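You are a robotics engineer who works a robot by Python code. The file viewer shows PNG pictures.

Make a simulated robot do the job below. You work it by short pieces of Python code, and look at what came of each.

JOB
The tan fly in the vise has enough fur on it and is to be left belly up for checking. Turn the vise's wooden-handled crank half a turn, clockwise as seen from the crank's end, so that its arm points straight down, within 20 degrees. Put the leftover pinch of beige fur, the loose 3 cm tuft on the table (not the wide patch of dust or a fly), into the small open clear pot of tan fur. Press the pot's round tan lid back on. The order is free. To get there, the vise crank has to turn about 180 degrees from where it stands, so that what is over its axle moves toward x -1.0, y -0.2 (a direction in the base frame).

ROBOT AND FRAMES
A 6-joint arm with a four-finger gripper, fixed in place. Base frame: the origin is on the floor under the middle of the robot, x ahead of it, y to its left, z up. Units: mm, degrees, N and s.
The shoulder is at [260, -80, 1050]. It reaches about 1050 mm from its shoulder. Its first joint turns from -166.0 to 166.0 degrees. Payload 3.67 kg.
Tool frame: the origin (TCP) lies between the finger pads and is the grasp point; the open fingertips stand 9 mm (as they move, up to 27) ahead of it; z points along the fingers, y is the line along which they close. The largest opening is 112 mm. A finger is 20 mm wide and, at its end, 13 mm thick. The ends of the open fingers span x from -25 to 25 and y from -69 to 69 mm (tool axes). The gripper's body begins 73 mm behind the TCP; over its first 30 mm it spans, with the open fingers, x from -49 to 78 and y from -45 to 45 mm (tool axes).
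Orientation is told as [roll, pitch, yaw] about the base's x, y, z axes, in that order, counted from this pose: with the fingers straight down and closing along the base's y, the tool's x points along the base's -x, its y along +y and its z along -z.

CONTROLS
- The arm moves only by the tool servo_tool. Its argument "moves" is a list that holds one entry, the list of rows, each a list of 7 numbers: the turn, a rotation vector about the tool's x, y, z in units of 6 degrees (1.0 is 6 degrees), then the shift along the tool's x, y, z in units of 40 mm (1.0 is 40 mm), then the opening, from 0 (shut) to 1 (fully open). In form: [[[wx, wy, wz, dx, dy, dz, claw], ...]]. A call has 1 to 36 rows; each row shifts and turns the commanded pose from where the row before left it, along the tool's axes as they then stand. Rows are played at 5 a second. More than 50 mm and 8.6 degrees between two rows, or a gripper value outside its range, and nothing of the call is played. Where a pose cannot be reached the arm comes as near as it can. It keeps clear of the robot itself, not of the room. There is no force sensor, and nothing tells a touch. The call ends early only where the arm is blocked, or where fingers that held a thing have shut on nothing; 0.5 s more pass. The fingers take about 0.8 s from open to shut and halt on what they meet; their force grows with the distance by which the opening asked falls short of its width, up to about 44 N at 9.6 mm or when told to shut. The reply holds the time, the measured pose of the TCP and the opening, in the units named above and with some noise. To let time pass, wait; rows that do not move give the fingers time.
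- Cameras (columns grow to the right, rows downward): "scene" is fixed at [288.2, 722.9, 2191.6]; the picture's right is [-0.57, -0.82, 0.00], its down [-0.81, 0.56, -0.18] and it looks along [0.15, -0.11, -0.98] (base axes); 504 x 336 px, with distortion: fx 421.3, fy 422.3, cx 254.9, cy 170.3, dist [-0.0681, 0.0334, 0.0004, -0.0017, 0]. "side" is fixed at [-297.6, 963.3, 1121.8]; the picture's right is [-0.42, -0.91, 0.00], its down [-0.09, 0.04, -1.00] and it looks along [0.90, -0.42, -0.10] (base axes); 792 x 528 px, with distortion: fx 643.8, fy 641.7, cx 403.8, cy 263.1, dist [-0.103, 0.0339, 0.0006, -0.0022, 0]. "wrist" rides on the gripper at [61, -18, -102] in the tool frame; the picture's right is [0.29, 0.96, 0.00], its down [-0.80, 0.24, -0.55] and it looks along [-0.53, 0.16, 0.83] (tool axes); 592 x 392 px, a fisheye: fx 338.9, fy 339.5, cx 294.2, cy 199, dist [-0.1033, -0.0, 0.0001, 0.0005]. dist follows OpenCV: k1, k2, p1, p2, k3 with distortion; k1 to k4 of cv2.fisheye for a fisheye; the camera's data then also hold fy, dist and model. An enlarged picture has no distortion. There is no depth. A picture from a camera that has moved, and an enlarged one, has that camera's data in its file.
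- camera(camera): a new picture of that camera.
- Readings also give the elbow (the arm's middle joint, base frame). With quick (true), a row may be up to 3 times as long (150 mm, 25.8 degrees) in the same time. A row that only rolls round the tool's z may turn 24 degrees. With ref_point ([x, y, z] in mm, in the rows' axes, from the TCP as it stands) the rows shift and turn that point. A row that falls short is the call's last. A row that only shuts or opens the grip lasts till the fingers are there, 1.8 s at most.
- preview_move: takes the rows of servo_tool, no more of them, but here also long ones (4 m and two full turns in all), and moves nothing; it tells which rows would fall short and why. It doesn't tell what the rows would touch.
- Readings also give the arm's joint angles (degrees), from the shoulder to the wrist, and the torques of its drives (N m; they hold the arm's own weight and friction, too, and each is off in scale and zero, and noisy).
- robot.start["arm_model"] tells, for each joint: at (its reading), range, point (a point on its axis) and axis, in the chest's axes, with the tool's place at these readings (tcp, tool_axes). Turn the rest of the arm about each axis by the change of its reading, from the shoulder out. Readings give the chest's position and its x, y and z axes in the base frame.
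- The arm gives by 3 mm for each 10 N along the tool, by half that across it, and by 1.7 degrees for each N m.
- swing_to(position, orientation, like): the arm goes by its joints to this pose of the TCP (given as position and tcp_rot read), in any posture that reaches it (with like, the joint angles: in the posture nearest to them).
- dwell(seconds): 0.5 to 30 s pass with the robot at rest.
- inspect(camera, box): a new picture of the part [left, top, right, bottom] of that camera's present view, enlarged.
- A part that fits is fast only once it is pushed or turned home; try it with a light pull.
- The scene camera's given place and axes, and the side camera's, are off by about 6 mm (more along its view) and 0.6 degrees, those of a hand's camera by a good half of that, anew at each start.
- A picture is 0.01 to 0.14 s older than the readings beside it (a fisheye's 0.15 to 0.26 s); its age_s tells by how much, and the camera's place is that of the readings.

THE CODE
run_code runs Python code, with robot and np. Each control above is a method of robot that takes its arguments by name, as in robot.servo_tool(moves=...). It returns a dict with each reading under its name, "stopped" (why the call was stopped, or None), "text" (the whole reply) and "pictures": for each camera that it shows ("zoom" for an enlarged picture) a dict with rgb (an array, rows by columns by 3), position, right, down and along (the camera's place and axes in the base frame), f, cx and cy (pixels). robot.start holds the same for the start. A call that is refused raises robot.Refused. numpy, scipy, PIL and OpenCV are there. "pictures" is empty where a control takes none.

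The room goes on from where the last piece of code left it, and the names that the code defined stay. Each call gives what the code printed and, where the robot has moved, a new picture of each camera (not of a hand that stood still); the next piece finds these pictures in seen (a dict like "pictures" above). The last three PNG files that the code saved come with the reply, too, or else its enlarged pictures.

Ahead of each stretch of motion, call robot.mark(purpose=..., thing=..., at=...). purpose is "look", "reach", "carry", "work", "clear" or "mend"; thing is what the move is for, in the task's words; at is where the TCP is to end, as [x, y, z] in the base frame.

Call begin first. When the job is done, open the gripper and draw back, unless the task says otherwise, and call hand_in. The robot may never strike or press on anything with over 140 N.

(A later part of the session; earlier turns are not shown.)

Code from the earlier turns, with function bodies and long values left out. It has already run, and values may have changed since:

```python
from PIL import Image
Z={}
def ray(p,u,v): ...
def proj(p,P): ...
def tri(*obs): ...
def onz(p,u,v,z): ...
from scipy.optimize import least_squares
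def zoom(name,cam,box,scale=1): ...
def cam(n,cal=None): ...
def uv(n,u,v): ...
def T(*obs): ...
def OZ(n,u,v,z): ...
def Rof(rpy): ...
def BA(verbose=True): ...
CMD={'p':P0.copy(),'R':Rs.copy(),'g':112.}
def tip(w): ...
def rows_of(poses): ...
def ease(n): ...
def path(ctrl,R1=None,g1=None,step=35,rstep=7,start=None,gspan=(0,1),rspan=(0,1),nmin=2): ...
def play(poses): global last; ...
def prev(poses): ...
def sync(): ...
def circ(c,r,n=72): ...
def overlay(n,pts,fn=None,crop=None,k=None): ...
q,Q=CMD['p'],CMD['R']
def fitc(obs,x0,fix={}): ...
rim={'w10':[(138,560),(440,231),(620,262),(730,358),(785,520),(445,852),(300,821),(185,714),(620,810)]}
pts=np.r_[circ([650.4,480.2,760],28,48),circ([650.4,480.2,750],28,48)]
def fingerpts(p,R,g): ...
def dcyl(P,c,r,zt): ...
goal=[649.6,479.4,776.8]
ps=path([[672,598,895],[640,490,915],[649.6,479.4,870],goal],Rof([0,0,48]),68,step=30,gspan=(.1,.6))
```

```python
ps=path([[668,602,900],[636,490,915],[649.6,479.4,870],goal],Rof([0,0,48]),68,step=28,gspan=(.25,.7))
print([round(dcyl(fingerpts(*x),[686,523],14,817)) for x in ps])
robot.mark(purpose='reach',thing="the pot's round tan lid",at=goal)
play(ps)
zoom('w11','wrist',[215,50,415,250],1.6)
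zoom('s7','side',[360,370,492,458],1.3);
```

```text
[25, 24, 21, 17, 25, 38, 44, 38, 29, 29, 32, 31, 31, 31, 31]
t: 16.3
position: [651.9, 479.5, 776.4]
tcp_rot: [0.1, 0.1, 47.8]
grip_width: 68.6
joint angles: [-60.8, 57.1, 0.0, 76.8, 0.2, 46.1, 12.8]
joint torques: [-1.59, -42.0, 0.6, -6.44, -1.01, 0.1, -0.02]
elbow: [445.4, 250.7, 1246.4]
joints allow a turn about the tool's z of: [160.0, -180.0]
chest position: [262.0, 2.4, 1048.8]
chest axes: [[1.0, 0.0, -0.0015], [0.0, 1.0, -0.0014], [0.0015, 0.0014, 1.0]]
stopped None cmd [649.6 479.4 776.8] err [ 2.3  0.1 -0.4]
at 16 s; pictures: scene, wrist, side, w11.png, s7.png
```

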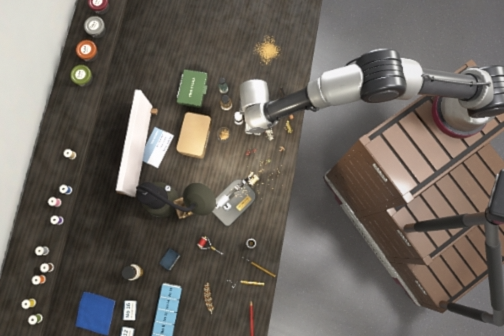

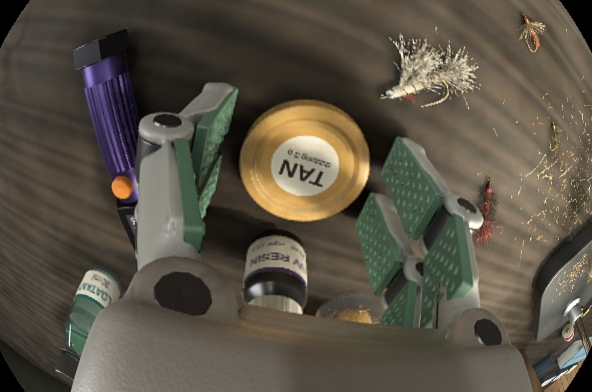

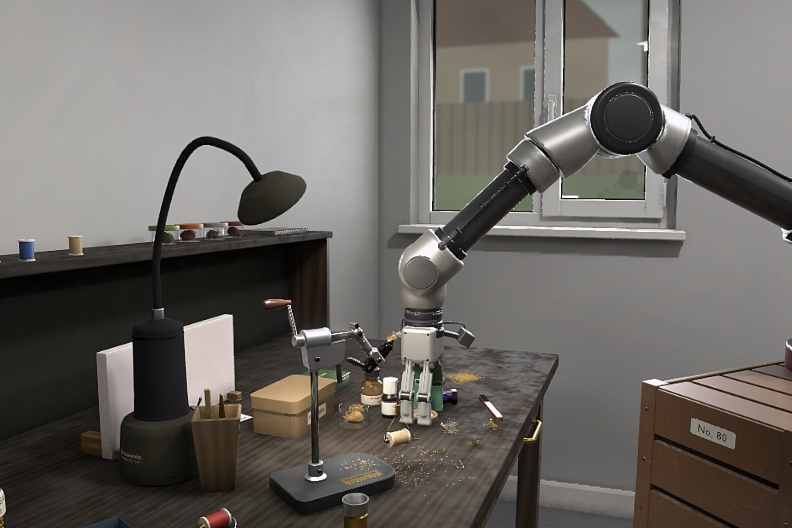

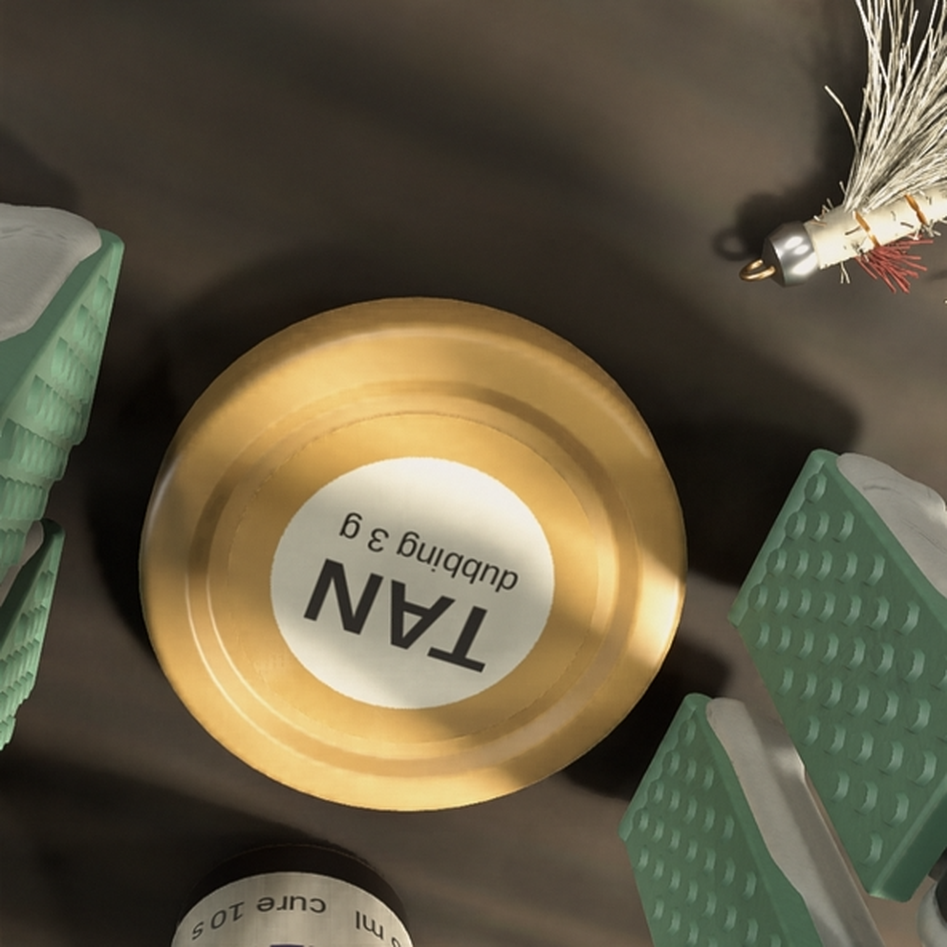

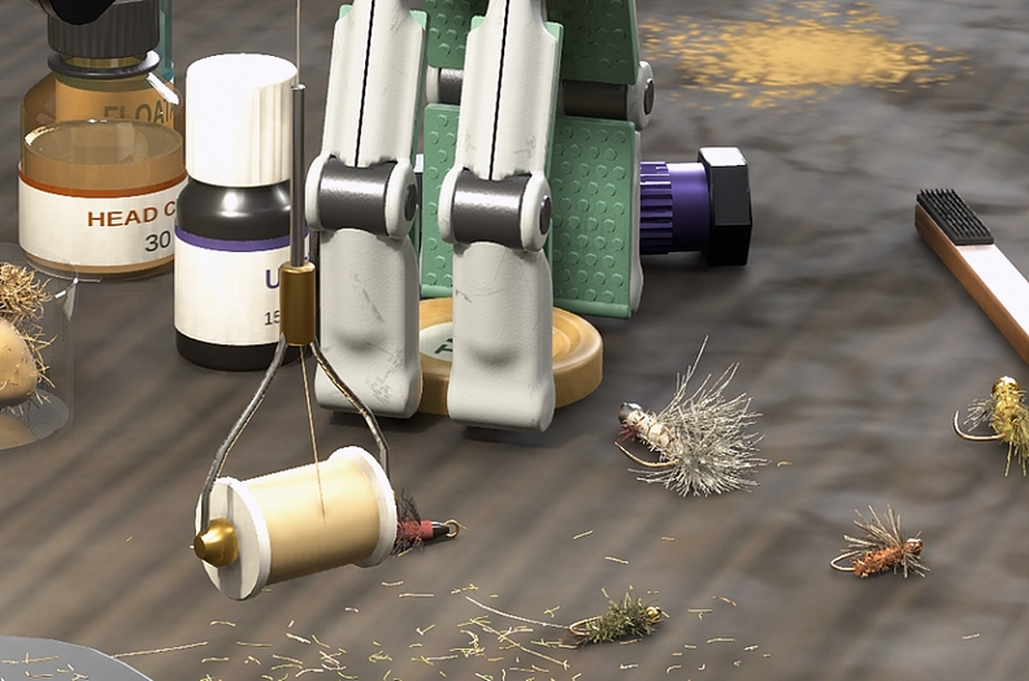

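```python
P3=np.array(last['position']);R3=Rof(last['tcp_rot'])
lab={'w11':[(270,585),(554,585),(412,457),(415,709)]}
c=fitc(lab,[650,480,758,14],{2:757.5})[0];print(c,(R3.T@(c[:3]-P3)).round(1))
d=np.clip(c[:2]-P3[:2],-2,2)*0.7
q=CMD['p']+[*d,0.5];Q=CMD['R']
play([(q,Q,60),(q,Q,52),(q,Q,44),(q,Q,44)])
P3=np.array(last['position']);R3=Rof(last['tcp_rot'])
zoom('w12','wrist',[215,50,415,250],1.6)
zoom('s8','side',[360,370,492,458],1.3);
```

```text
[651.32 478.45 757.5   14.19] [ 1.1 -0.3 18.9]
t: 18.1
position: [649.6, 479.5, 777.2]
tcp_rot: [0.2, 0.2, 47.8]
grip_width: 57.2
joint angles: [-60.8, 56.9, 0.0, 76.8, 0.3, 46.1, 12.7]
joint torques: [-1.81, -41.72, 0.54, -6.49, -1.08, 0.22, 0.03]
elbow: [442.5, 246.3, 1246.8]
joints allow a turn about the tool's z of: [160.0, -180.0]
chest position: [261.9, 2.4, 1048.9]
chest axes: [[1.0, 0.0, -0.0015], [0.0, 1.0, -0.0014], [0.0015, 0.0014, 1.0]]
stopped None cmd [649.2 478.7 777.3] err [ 0.4  0.8 -0.1]
at 18 s; pictures: scene, wrist, side, w12.png, s8.png
```

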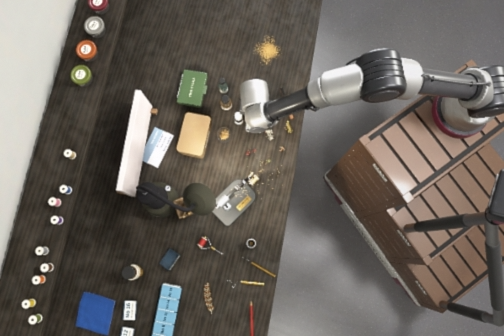

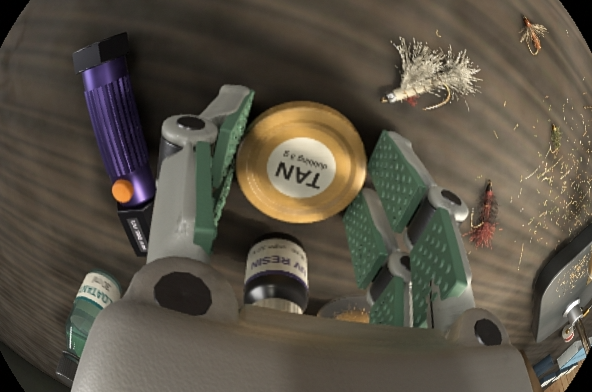

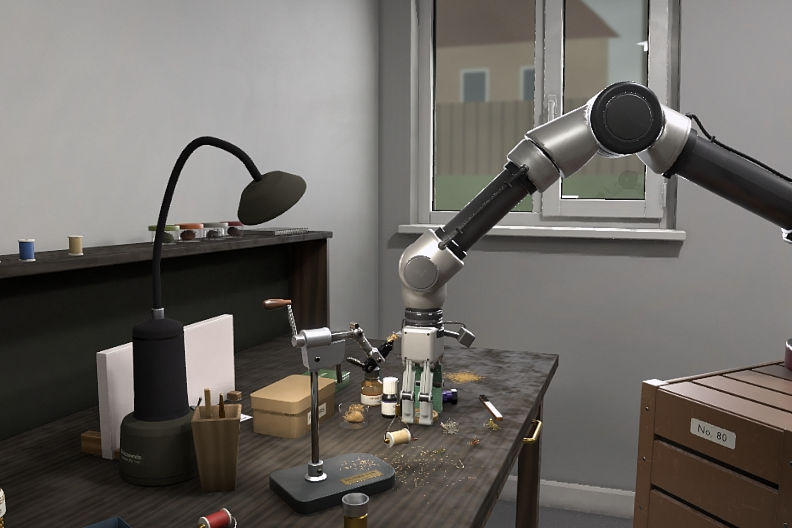

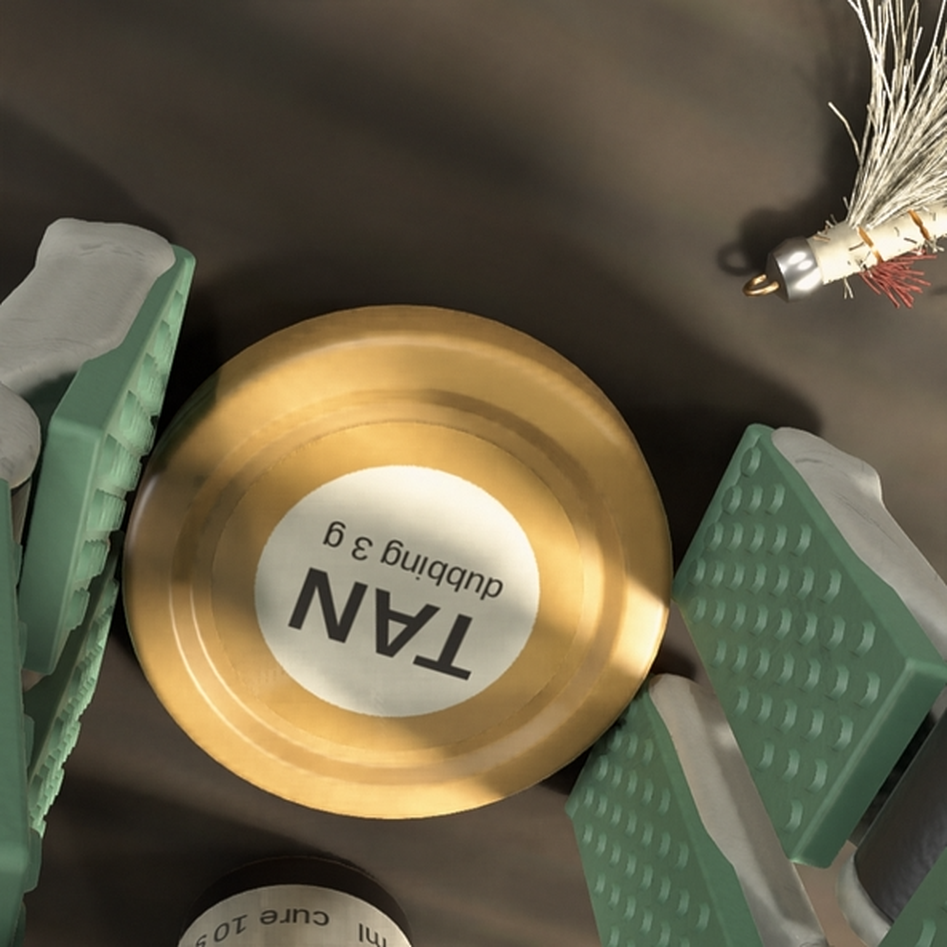

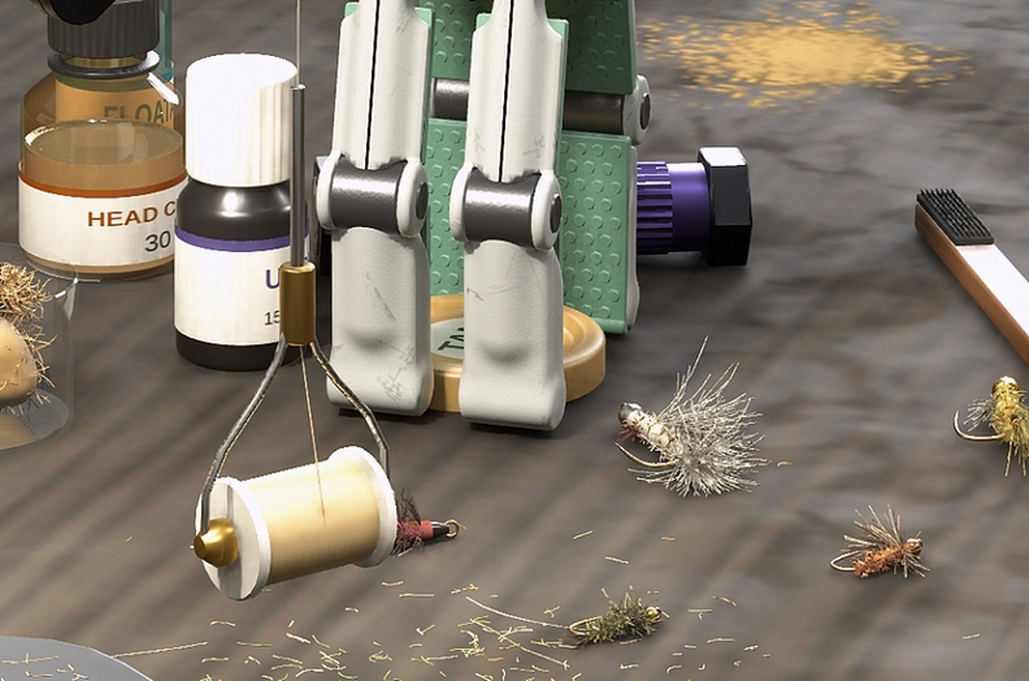

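```python
lab={'w12':[(255,592),(540,592),(397,465),(398,717)]}
c=fitc(lab,[650,480,758,14],{2:757.5})[0];lidT=R3.T@(c[:3]-P3);print(c,lidT.round(1))
off=(Rof([0,0,48])@lidT)[:2]
goal=[*(np.array([667.8,596.4])-off-[0.5,0.5]),817.0];print(goal)
ps=path([[646,478,890],[630,500,920],[660,594,915],[goal[0],goal[1],875],goal],Rof([0,0,48]),44,step=26)
cl=[round(min(dcyl(fingerpts(x[0],x[1],57),[686,523],14,817),dcyl(circ(x[0]-[0,0,27],28),[686,523],14,817))) for x in ps];print(cl)
prev(ps)
assert min(cl)>=10
robot.mark(purpose='carry',thing="the pot's round tan lid",at=[float(x) for x in goal])
play(ps)
P4=np.array(last['position']);R4=Rof(last['tcp_rot']);tq0=np.array(last['joint torques'])
zoom('w13','wrist',[215,50,415,250],1.6)
zoom('s9','side',[300,360,432,448],1.3);
```

```text
[652.15 479.25 757.5   14.56] [-1.6 -2.1 19.7]
[np.float64(664.6520562614593), np.float64(596.1359934617958), 817.0]
[16, 16, 16, 16, 15, 15, 29, 46, 54, 53, 43, 28, 15, 13, 14, 14, 14]
17 every row is in reach
t: 21.8
position: [667.4, 594.0, 818.7]
tcp_rot: [0.2, -0.2, 47.8]
grip_width: 57.2
joint angles: [-63.9, 71.4, 0.0, 38.5, 0.2, 69.7, 16.0]
joint torques: [-1.79, -47.38, 0.55, -8.58, -1.29, 0.27, 0.03]
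elbow: [437.6, 294.0, 1146.2]
joints allow a turn about the tool's z of: [150.0, -180.0]
chest position: [262.0, 2.8, 1048.8]
chest axes: [[1.0, 0.0, -0.0015], [0.0, 1.0, -0.0017], [0.0015, 0.0017, 1.0]]
stopped None cmd [664.7 596.1 817. ] err [ 2.7 -2.1  1.7]
at 22 s; pictures: scene, wrist, side, w13.png, s9.png
```

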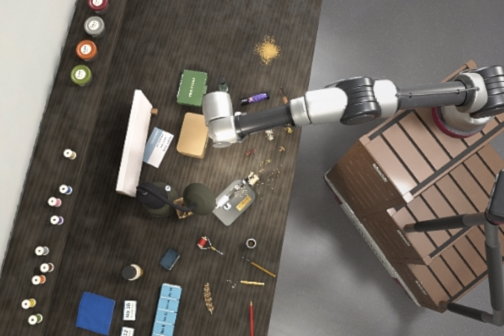

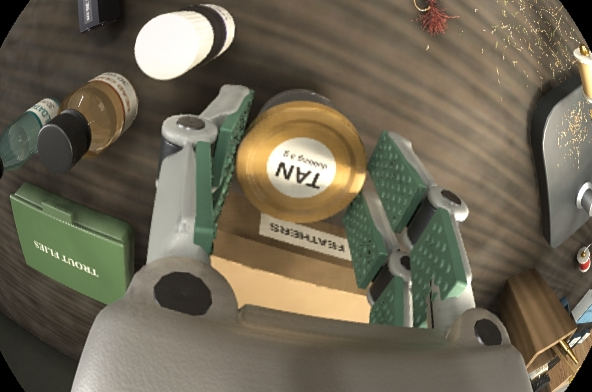

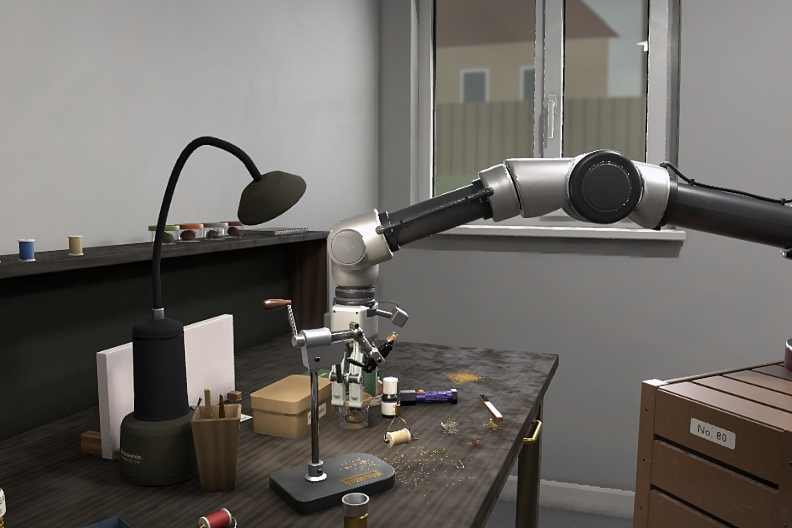

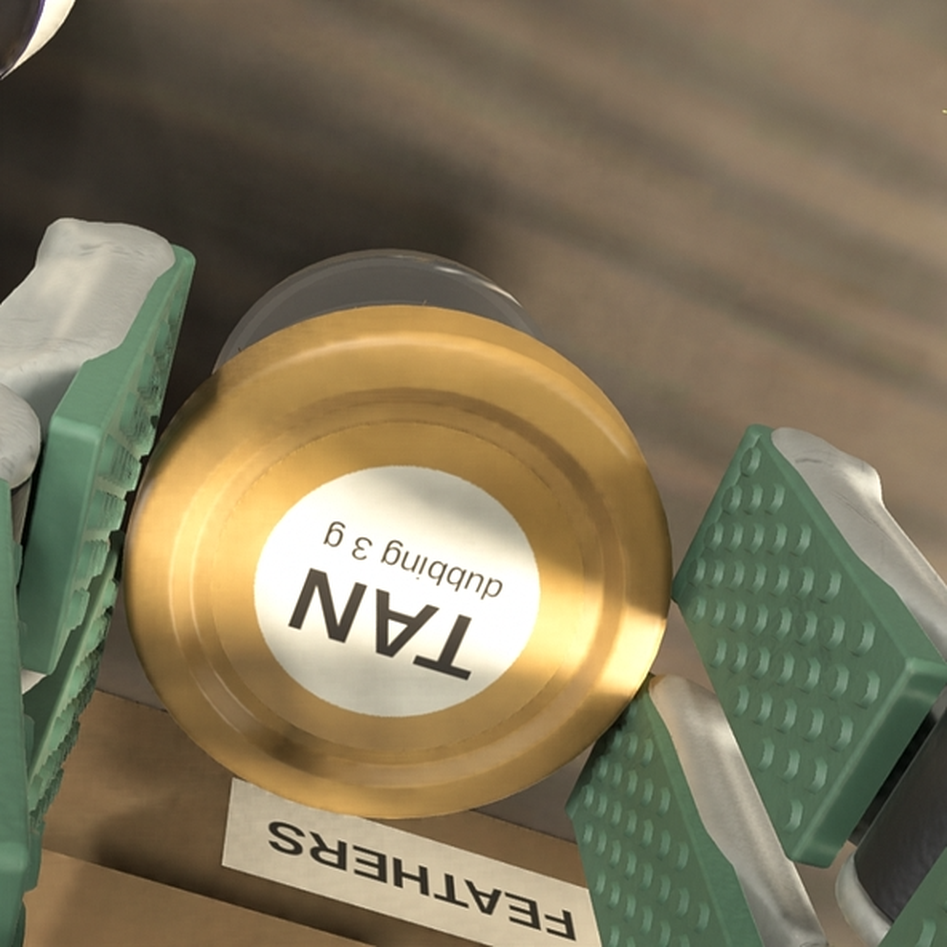

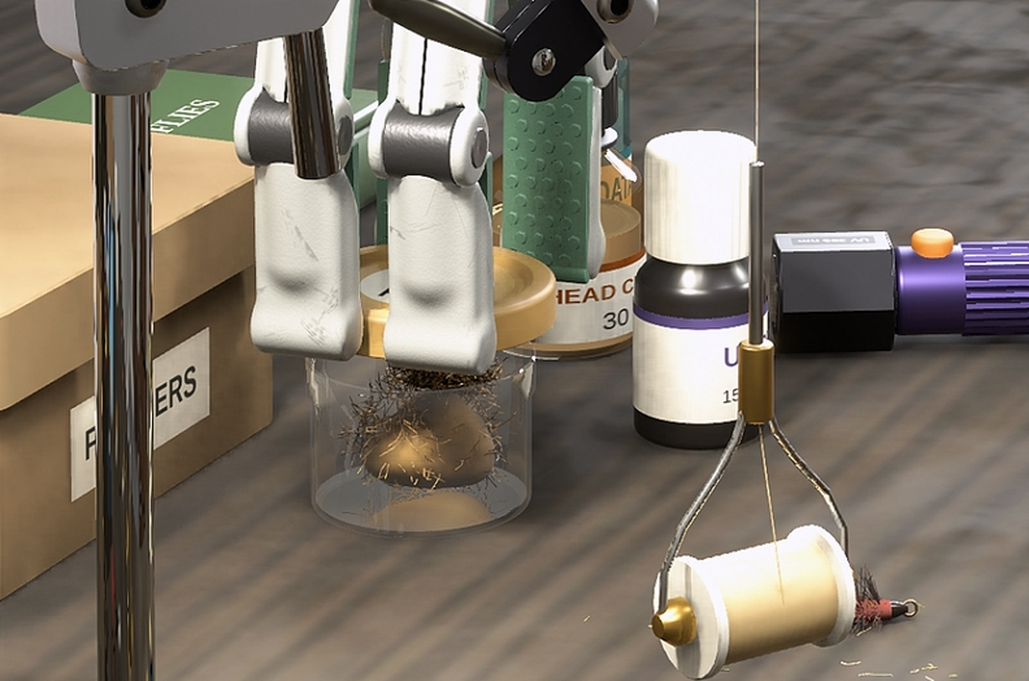

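```python
a10=fitc({'w10':[(445,160),(300,211),(220,288),(560,187),(630,245),(186,360)]},[668,596,751,23],{2:751,3:23.3})
a13=fitc({'w13':[(390,249),(300,273),(240,323),(218,360),(470,268),(520,305),(540,335)]},[668,596,751,23],{2:751,3:23.3})
print(a10,a13)
print(fitc({'w10':[(445,160),(300,211),(220,288),(560,187),(630,245),(186,360)]},[668,596,751,23],{2:751}))
L=P4+R4@lidT;print('lid',L, 'pot in this view',np.array([667.45,596.07])+a13[0][:2]-a10[0][:2])
pts=np.r_[circ([L[0],L[1],L[2]-7.5],28,48),circ([L[0],L[1],L[2]+1.5],28,48),circ([667.45,596.07,783.3],24.8,48),circ([667.45,596.07,751],23.3,48)]
overlay('s9',pts,crop=60,k=4);overlay('w13',pts,crop=60,k=2)
```

```text
(array([667.8 , 596.38, 751.  ,  23.3 ]), np.float64(1.37)) (array([668.64, 596.22, 751.  ,  23.3 ]), np.float64(1.24))
(array([667.79, 596.32, 751.  ,  23.24]), np.float64(1.42))
lid [670.04235728 593.85185589 799.01114525] pot in this view [668.29 595.91]
at 22 s; pictures: o_s9.png, o_w13.png
```

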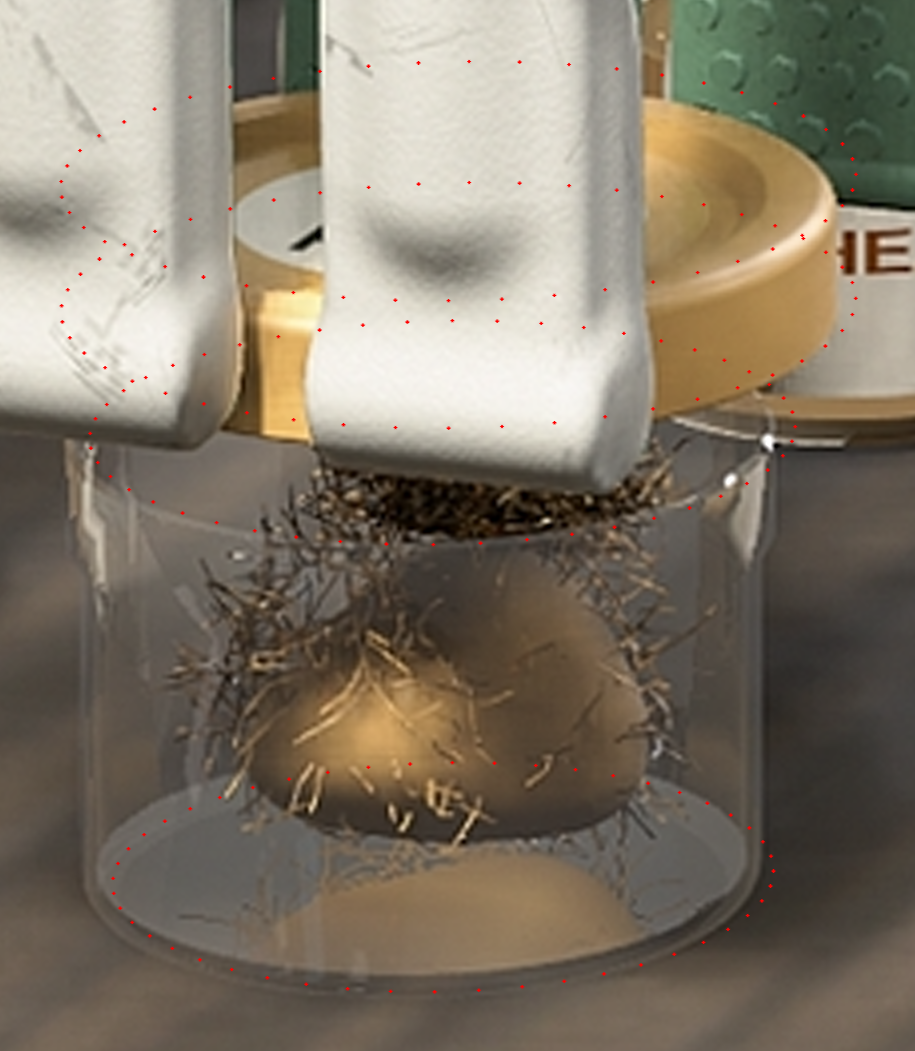

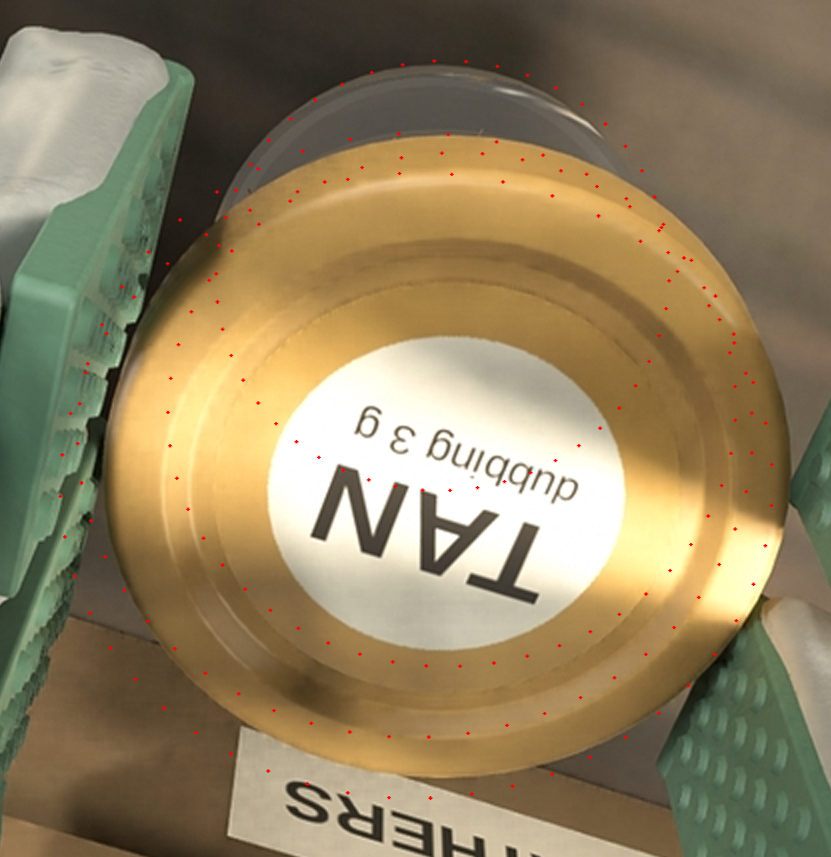

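```python
q=CMD['p']+[-1.5,1.7,-4.5]
play(path([q],nmin=2))
P4=np.array(last['position']);R4=Rof(last['tcp_rot']);tq0=np.array(last['joint torques'])
zoom('w14','wrist',[215,50,415,250],1.6)
zoom('s10','side',[300,360,432,448],1.3);print(P4+R4@lidT)
```

```text
t: 22.6
position: [665.9, 597.1, 813.5]
tcp_rot: [0.2, -0.2, 47.8]
grip_width: 57.2
joint angles: [-64.1, 72.0, 0.0, 37.9, 0.2, 69.6, 16.2]
joint torques: [-1.47, -47.32, 0.39, -8.55, -1.15, 0.28, -0.08]
elbow: [441.1, 293.5, 1142.3]
joints allow a turn about the tool's z of: [150.0, -180.0]
chest position: [262.0, 2.7, 1048.8]
chest axes: [[1.0, 0.0, -0.0015], [0.0, 1.0, -0.0017], [0.0015, 0.0017, 1.0]]
stopped None cmd [663.2 597.8 812.5] err [ 2.7 -0.7  1. ]
[668.54235728 596.95185589 793.81114525]
at 23 s; pictures: scene, wrist, side, w14.png, s10.png
```

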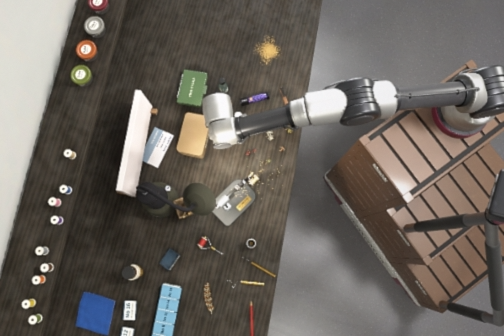

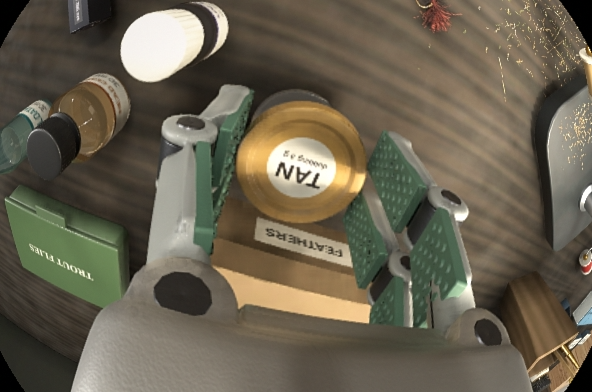

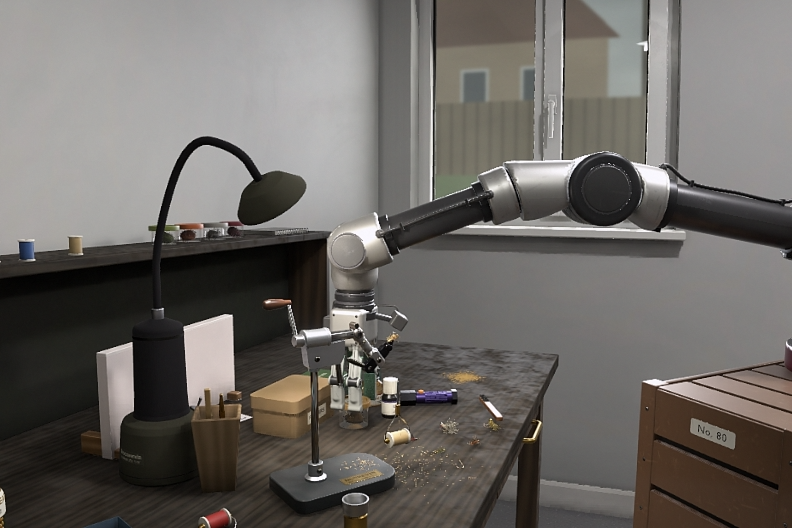

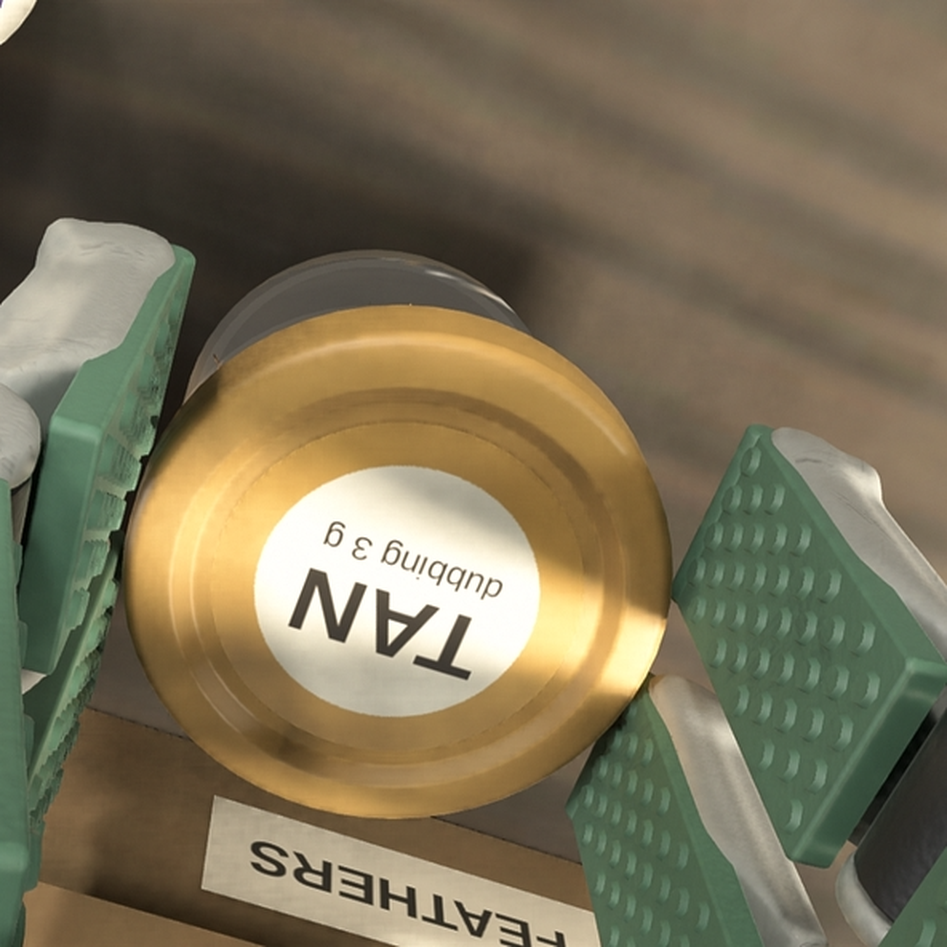

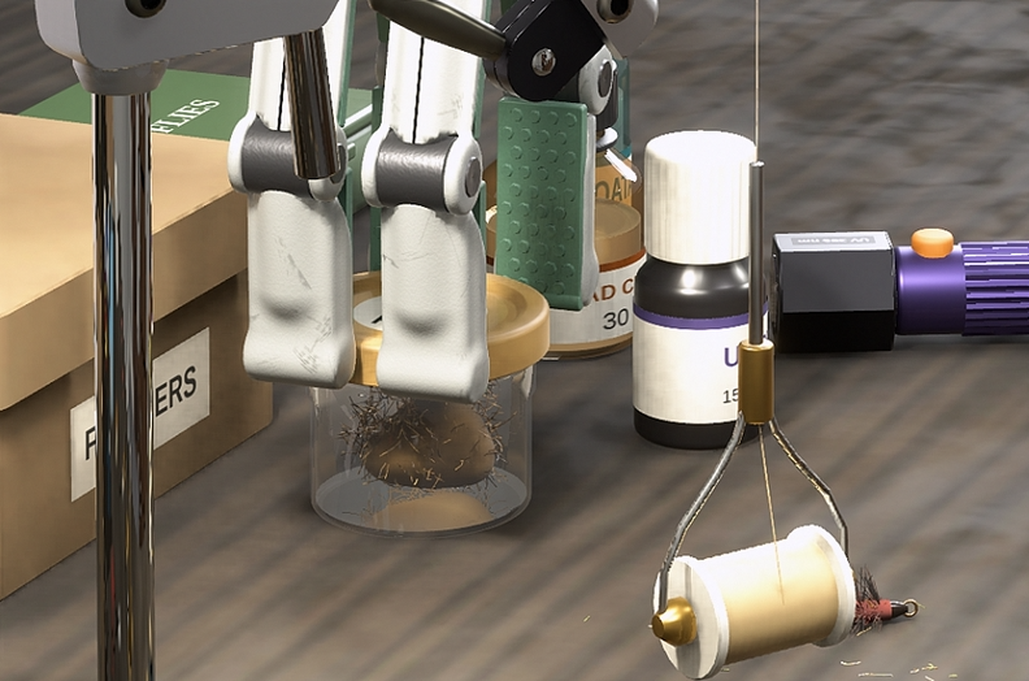

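```python
a14=fitc({'w14':[(375,250),(280,273),(220,322),(188,395),(460,270),(510,308),(530,335)]},[668,596,751,23],{2:751,3:23.3});print(a14)
q=CMD['p']+[0,-0.2,-13.5]
robot.mark(purpose='work',thing="the pot's round tan lid",at=[666,597,805])
play(path([q],step=3.5))
print(np.array(last['joint torques'])-tq0)
zoom('w15','wrist',[215,50,415,250],1.6)
zoom('s11','side',[300,360,432,448],1.3);
```

```text
(array([667.79, 596.54, 751.  ,  23.3 ]), np.float64(0.47))
t: 24.1
position: [664.8, 597.7, 809.3]
tcp_rot: [-0.4, -0.5, 47.8]
grip_width: 57.2
joint angles: [-64.3, 72.6, 0.0, 37.5, -0.5, 69.4, 16.7]
joint torques: [-2.74, -31.16, 0.49, -3.57, 0.06, -0.51, 0.0]
elbow: [442.3, 295.3, 1140.2]
joints allow a turn about the tool's z of: [150.0, -180.0]
chest position: [261.5, 2.0, 1049.0]
chest axes: [[1.0, 0.0, -0.001], [0.0, 1.0, -0.0009], [0.001, 0.0009, 1.0]]
stopped None cmd [663.2 597.6 799. ] err [ 1.6  0.1 10.3]
[-1.27 16.16  0.1   4.98  1.21 -0.79  0.08]
at 24 s; pictures: scene, wrist, side, w15.png, s11.png
```

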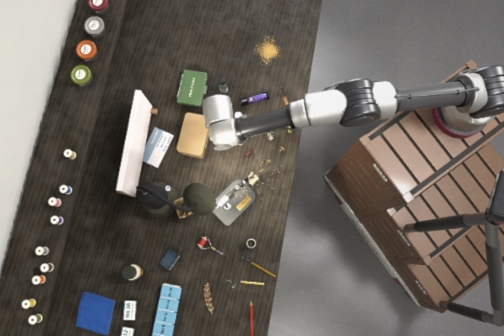

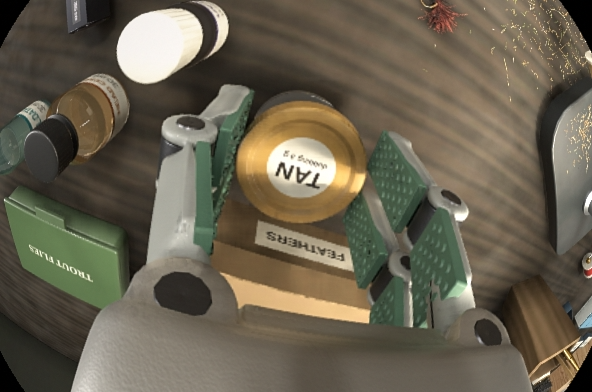

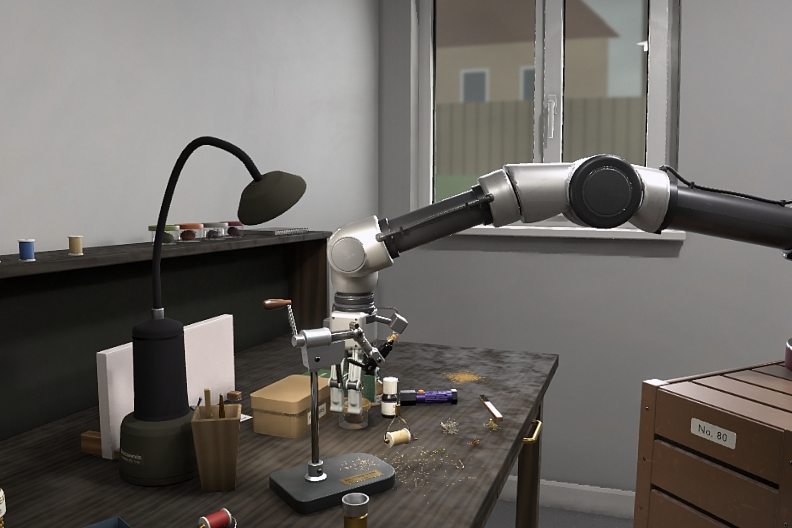

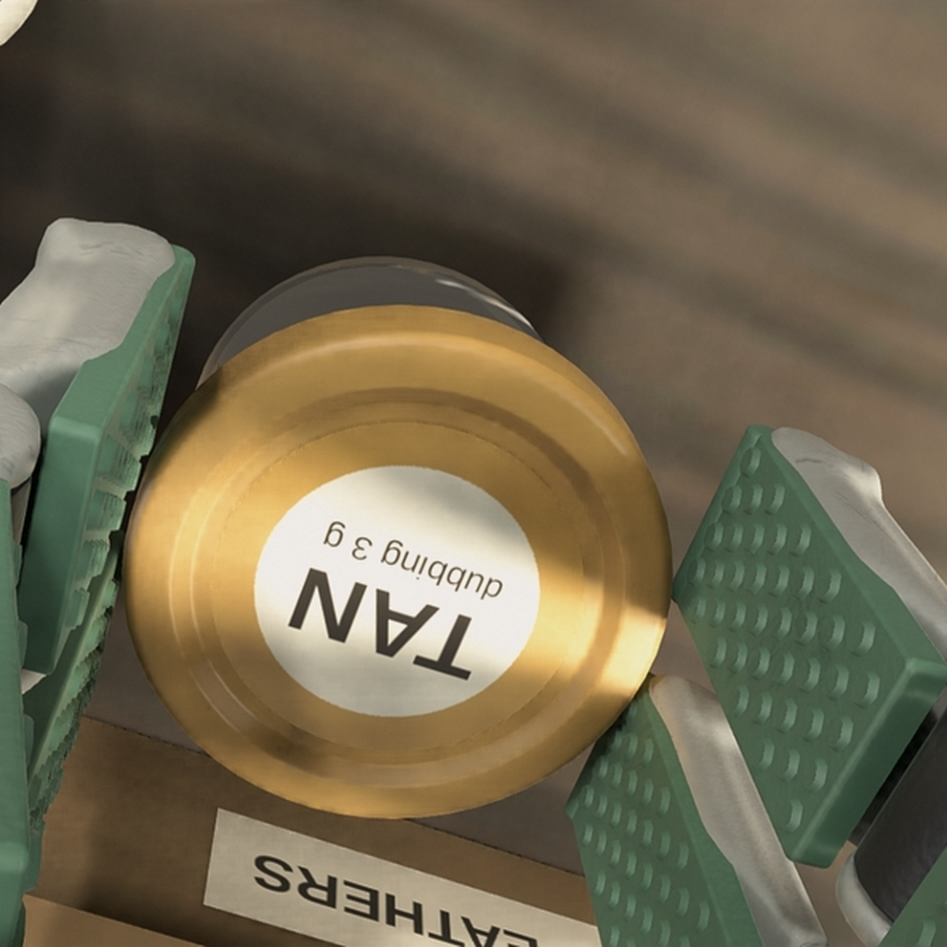

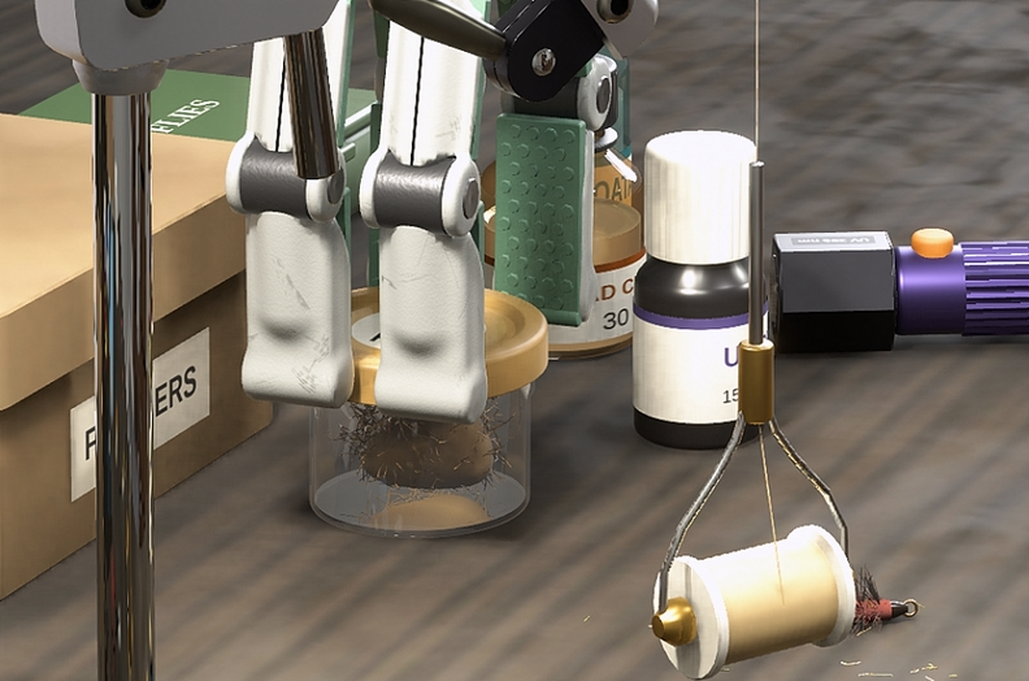

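```python
zoom('s12','side',[130,190,262,278],1.3)
im=Image.fromarray(Z['s12']['rgb']).crop((90,160,480,340)).resize((1170,540),Image.LANCZOS);im.save('c1.png')
im=Image.fromarray(Z['s11']['rgb']).crop((190,200,460,430)).resize((1080,920),Image.LANCZOS);im.save('c2.png')
print(T(('t0',82,74),('s0',165,227)),T(('t0',87,49),('s0',191,225)),Z['s12']['f'],Z['s11']['f'])
```

```text
(array([ 972.5,  857.3, 1071.4]), [1.5, 1.5]) (array([1029.7,  804.5, 1072.7]), [0.2, 0.2]) 3747.8 3749.5
at 24 s; pictures: s12.png, c1.png, c2.png
```

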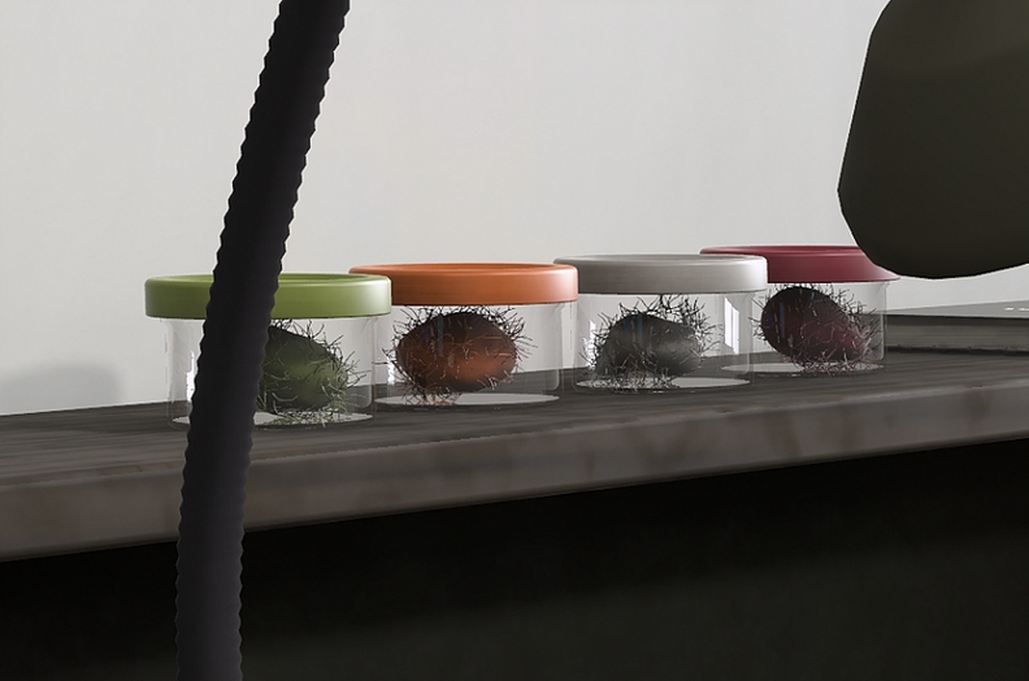

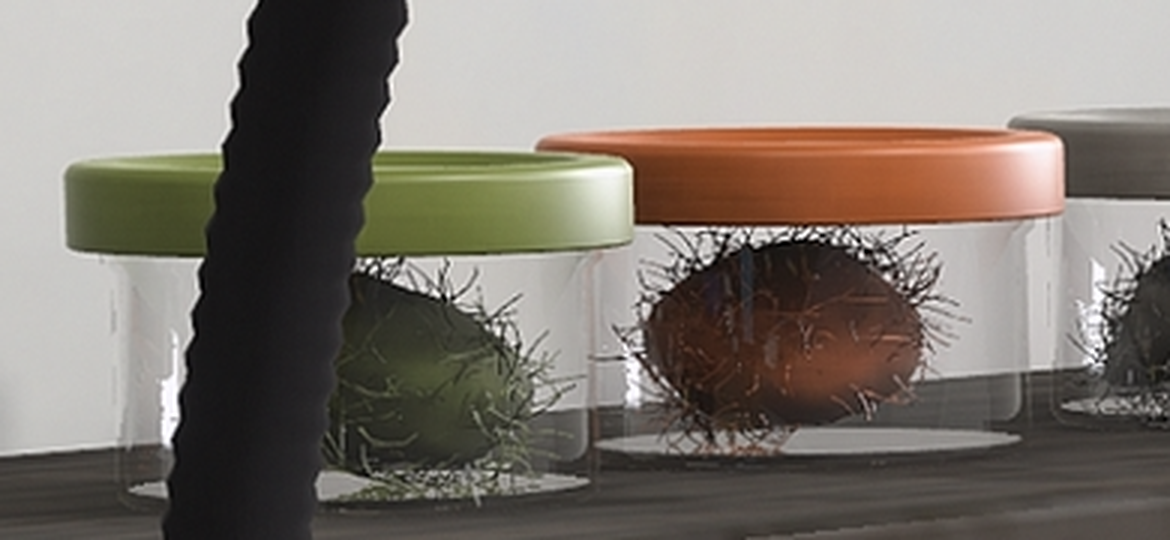

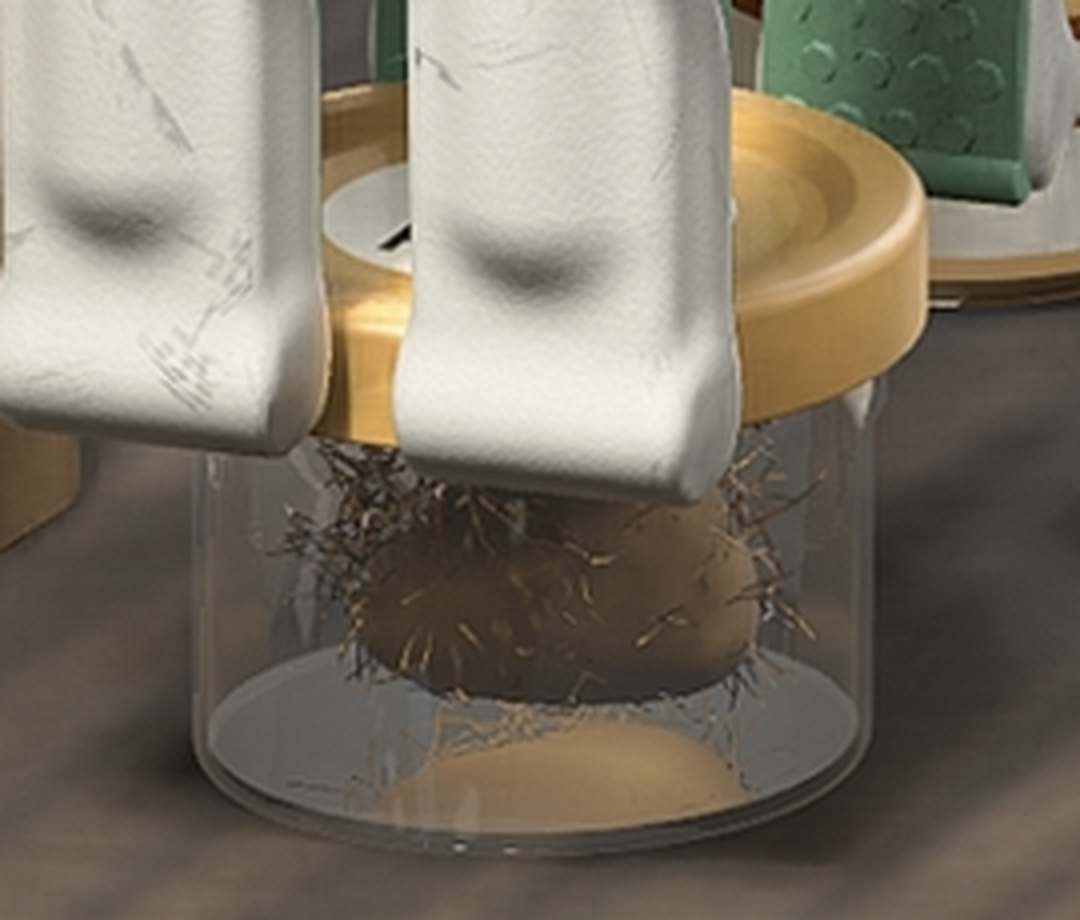

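```python
q=CMD['p']+[0.5,0,-8]
play(path([q],step=3.5))
print(np.array(last['joint torques'])-tq0)
zoom('w16','wrist',[215,50,415,250],1.6)
zoom('s13','side',[300,360,432,448],1.3)
Image.fromarray(Z['s13']['rgb']).crop((190,200,460,430)).resize((1080,920),Image.LANCZOS).save('c2.png')
```

```text
t: 25.3
position: [665.4, 598.2, 802.1]
tcp_rot: [0.9, -0.7, 47.9]
grip_width: 57.2
joint angles: [-64.0, 73.0, 0.0, 37.6, 0.7, 68.4, 15.9]
joint torques: [-1.94, -29.75, 0.41, -2.47, -0.39, 0.26, -0.05]
elbow: [442.8, 292.6, 1136.2]
joints allow a turn about the tool's z of: [150.0, -180.0]
chest position: [261.5, 2.0, 1049.0]
chest axes: [[1.0, 0.0, -0.001], [0.0, 1.0, -0.0009], [0.001, 0.0009, 1.0]]
stopped None cmd [663.7 597.6 791. ] err [ 1.7  0.6 11.1]
[-0.47 17.57  0.02  6.08  0.76 -0.02  0.03]
at 25 s; pictures: scene, wrist, side, w16.png, s13.png, c2.png
```

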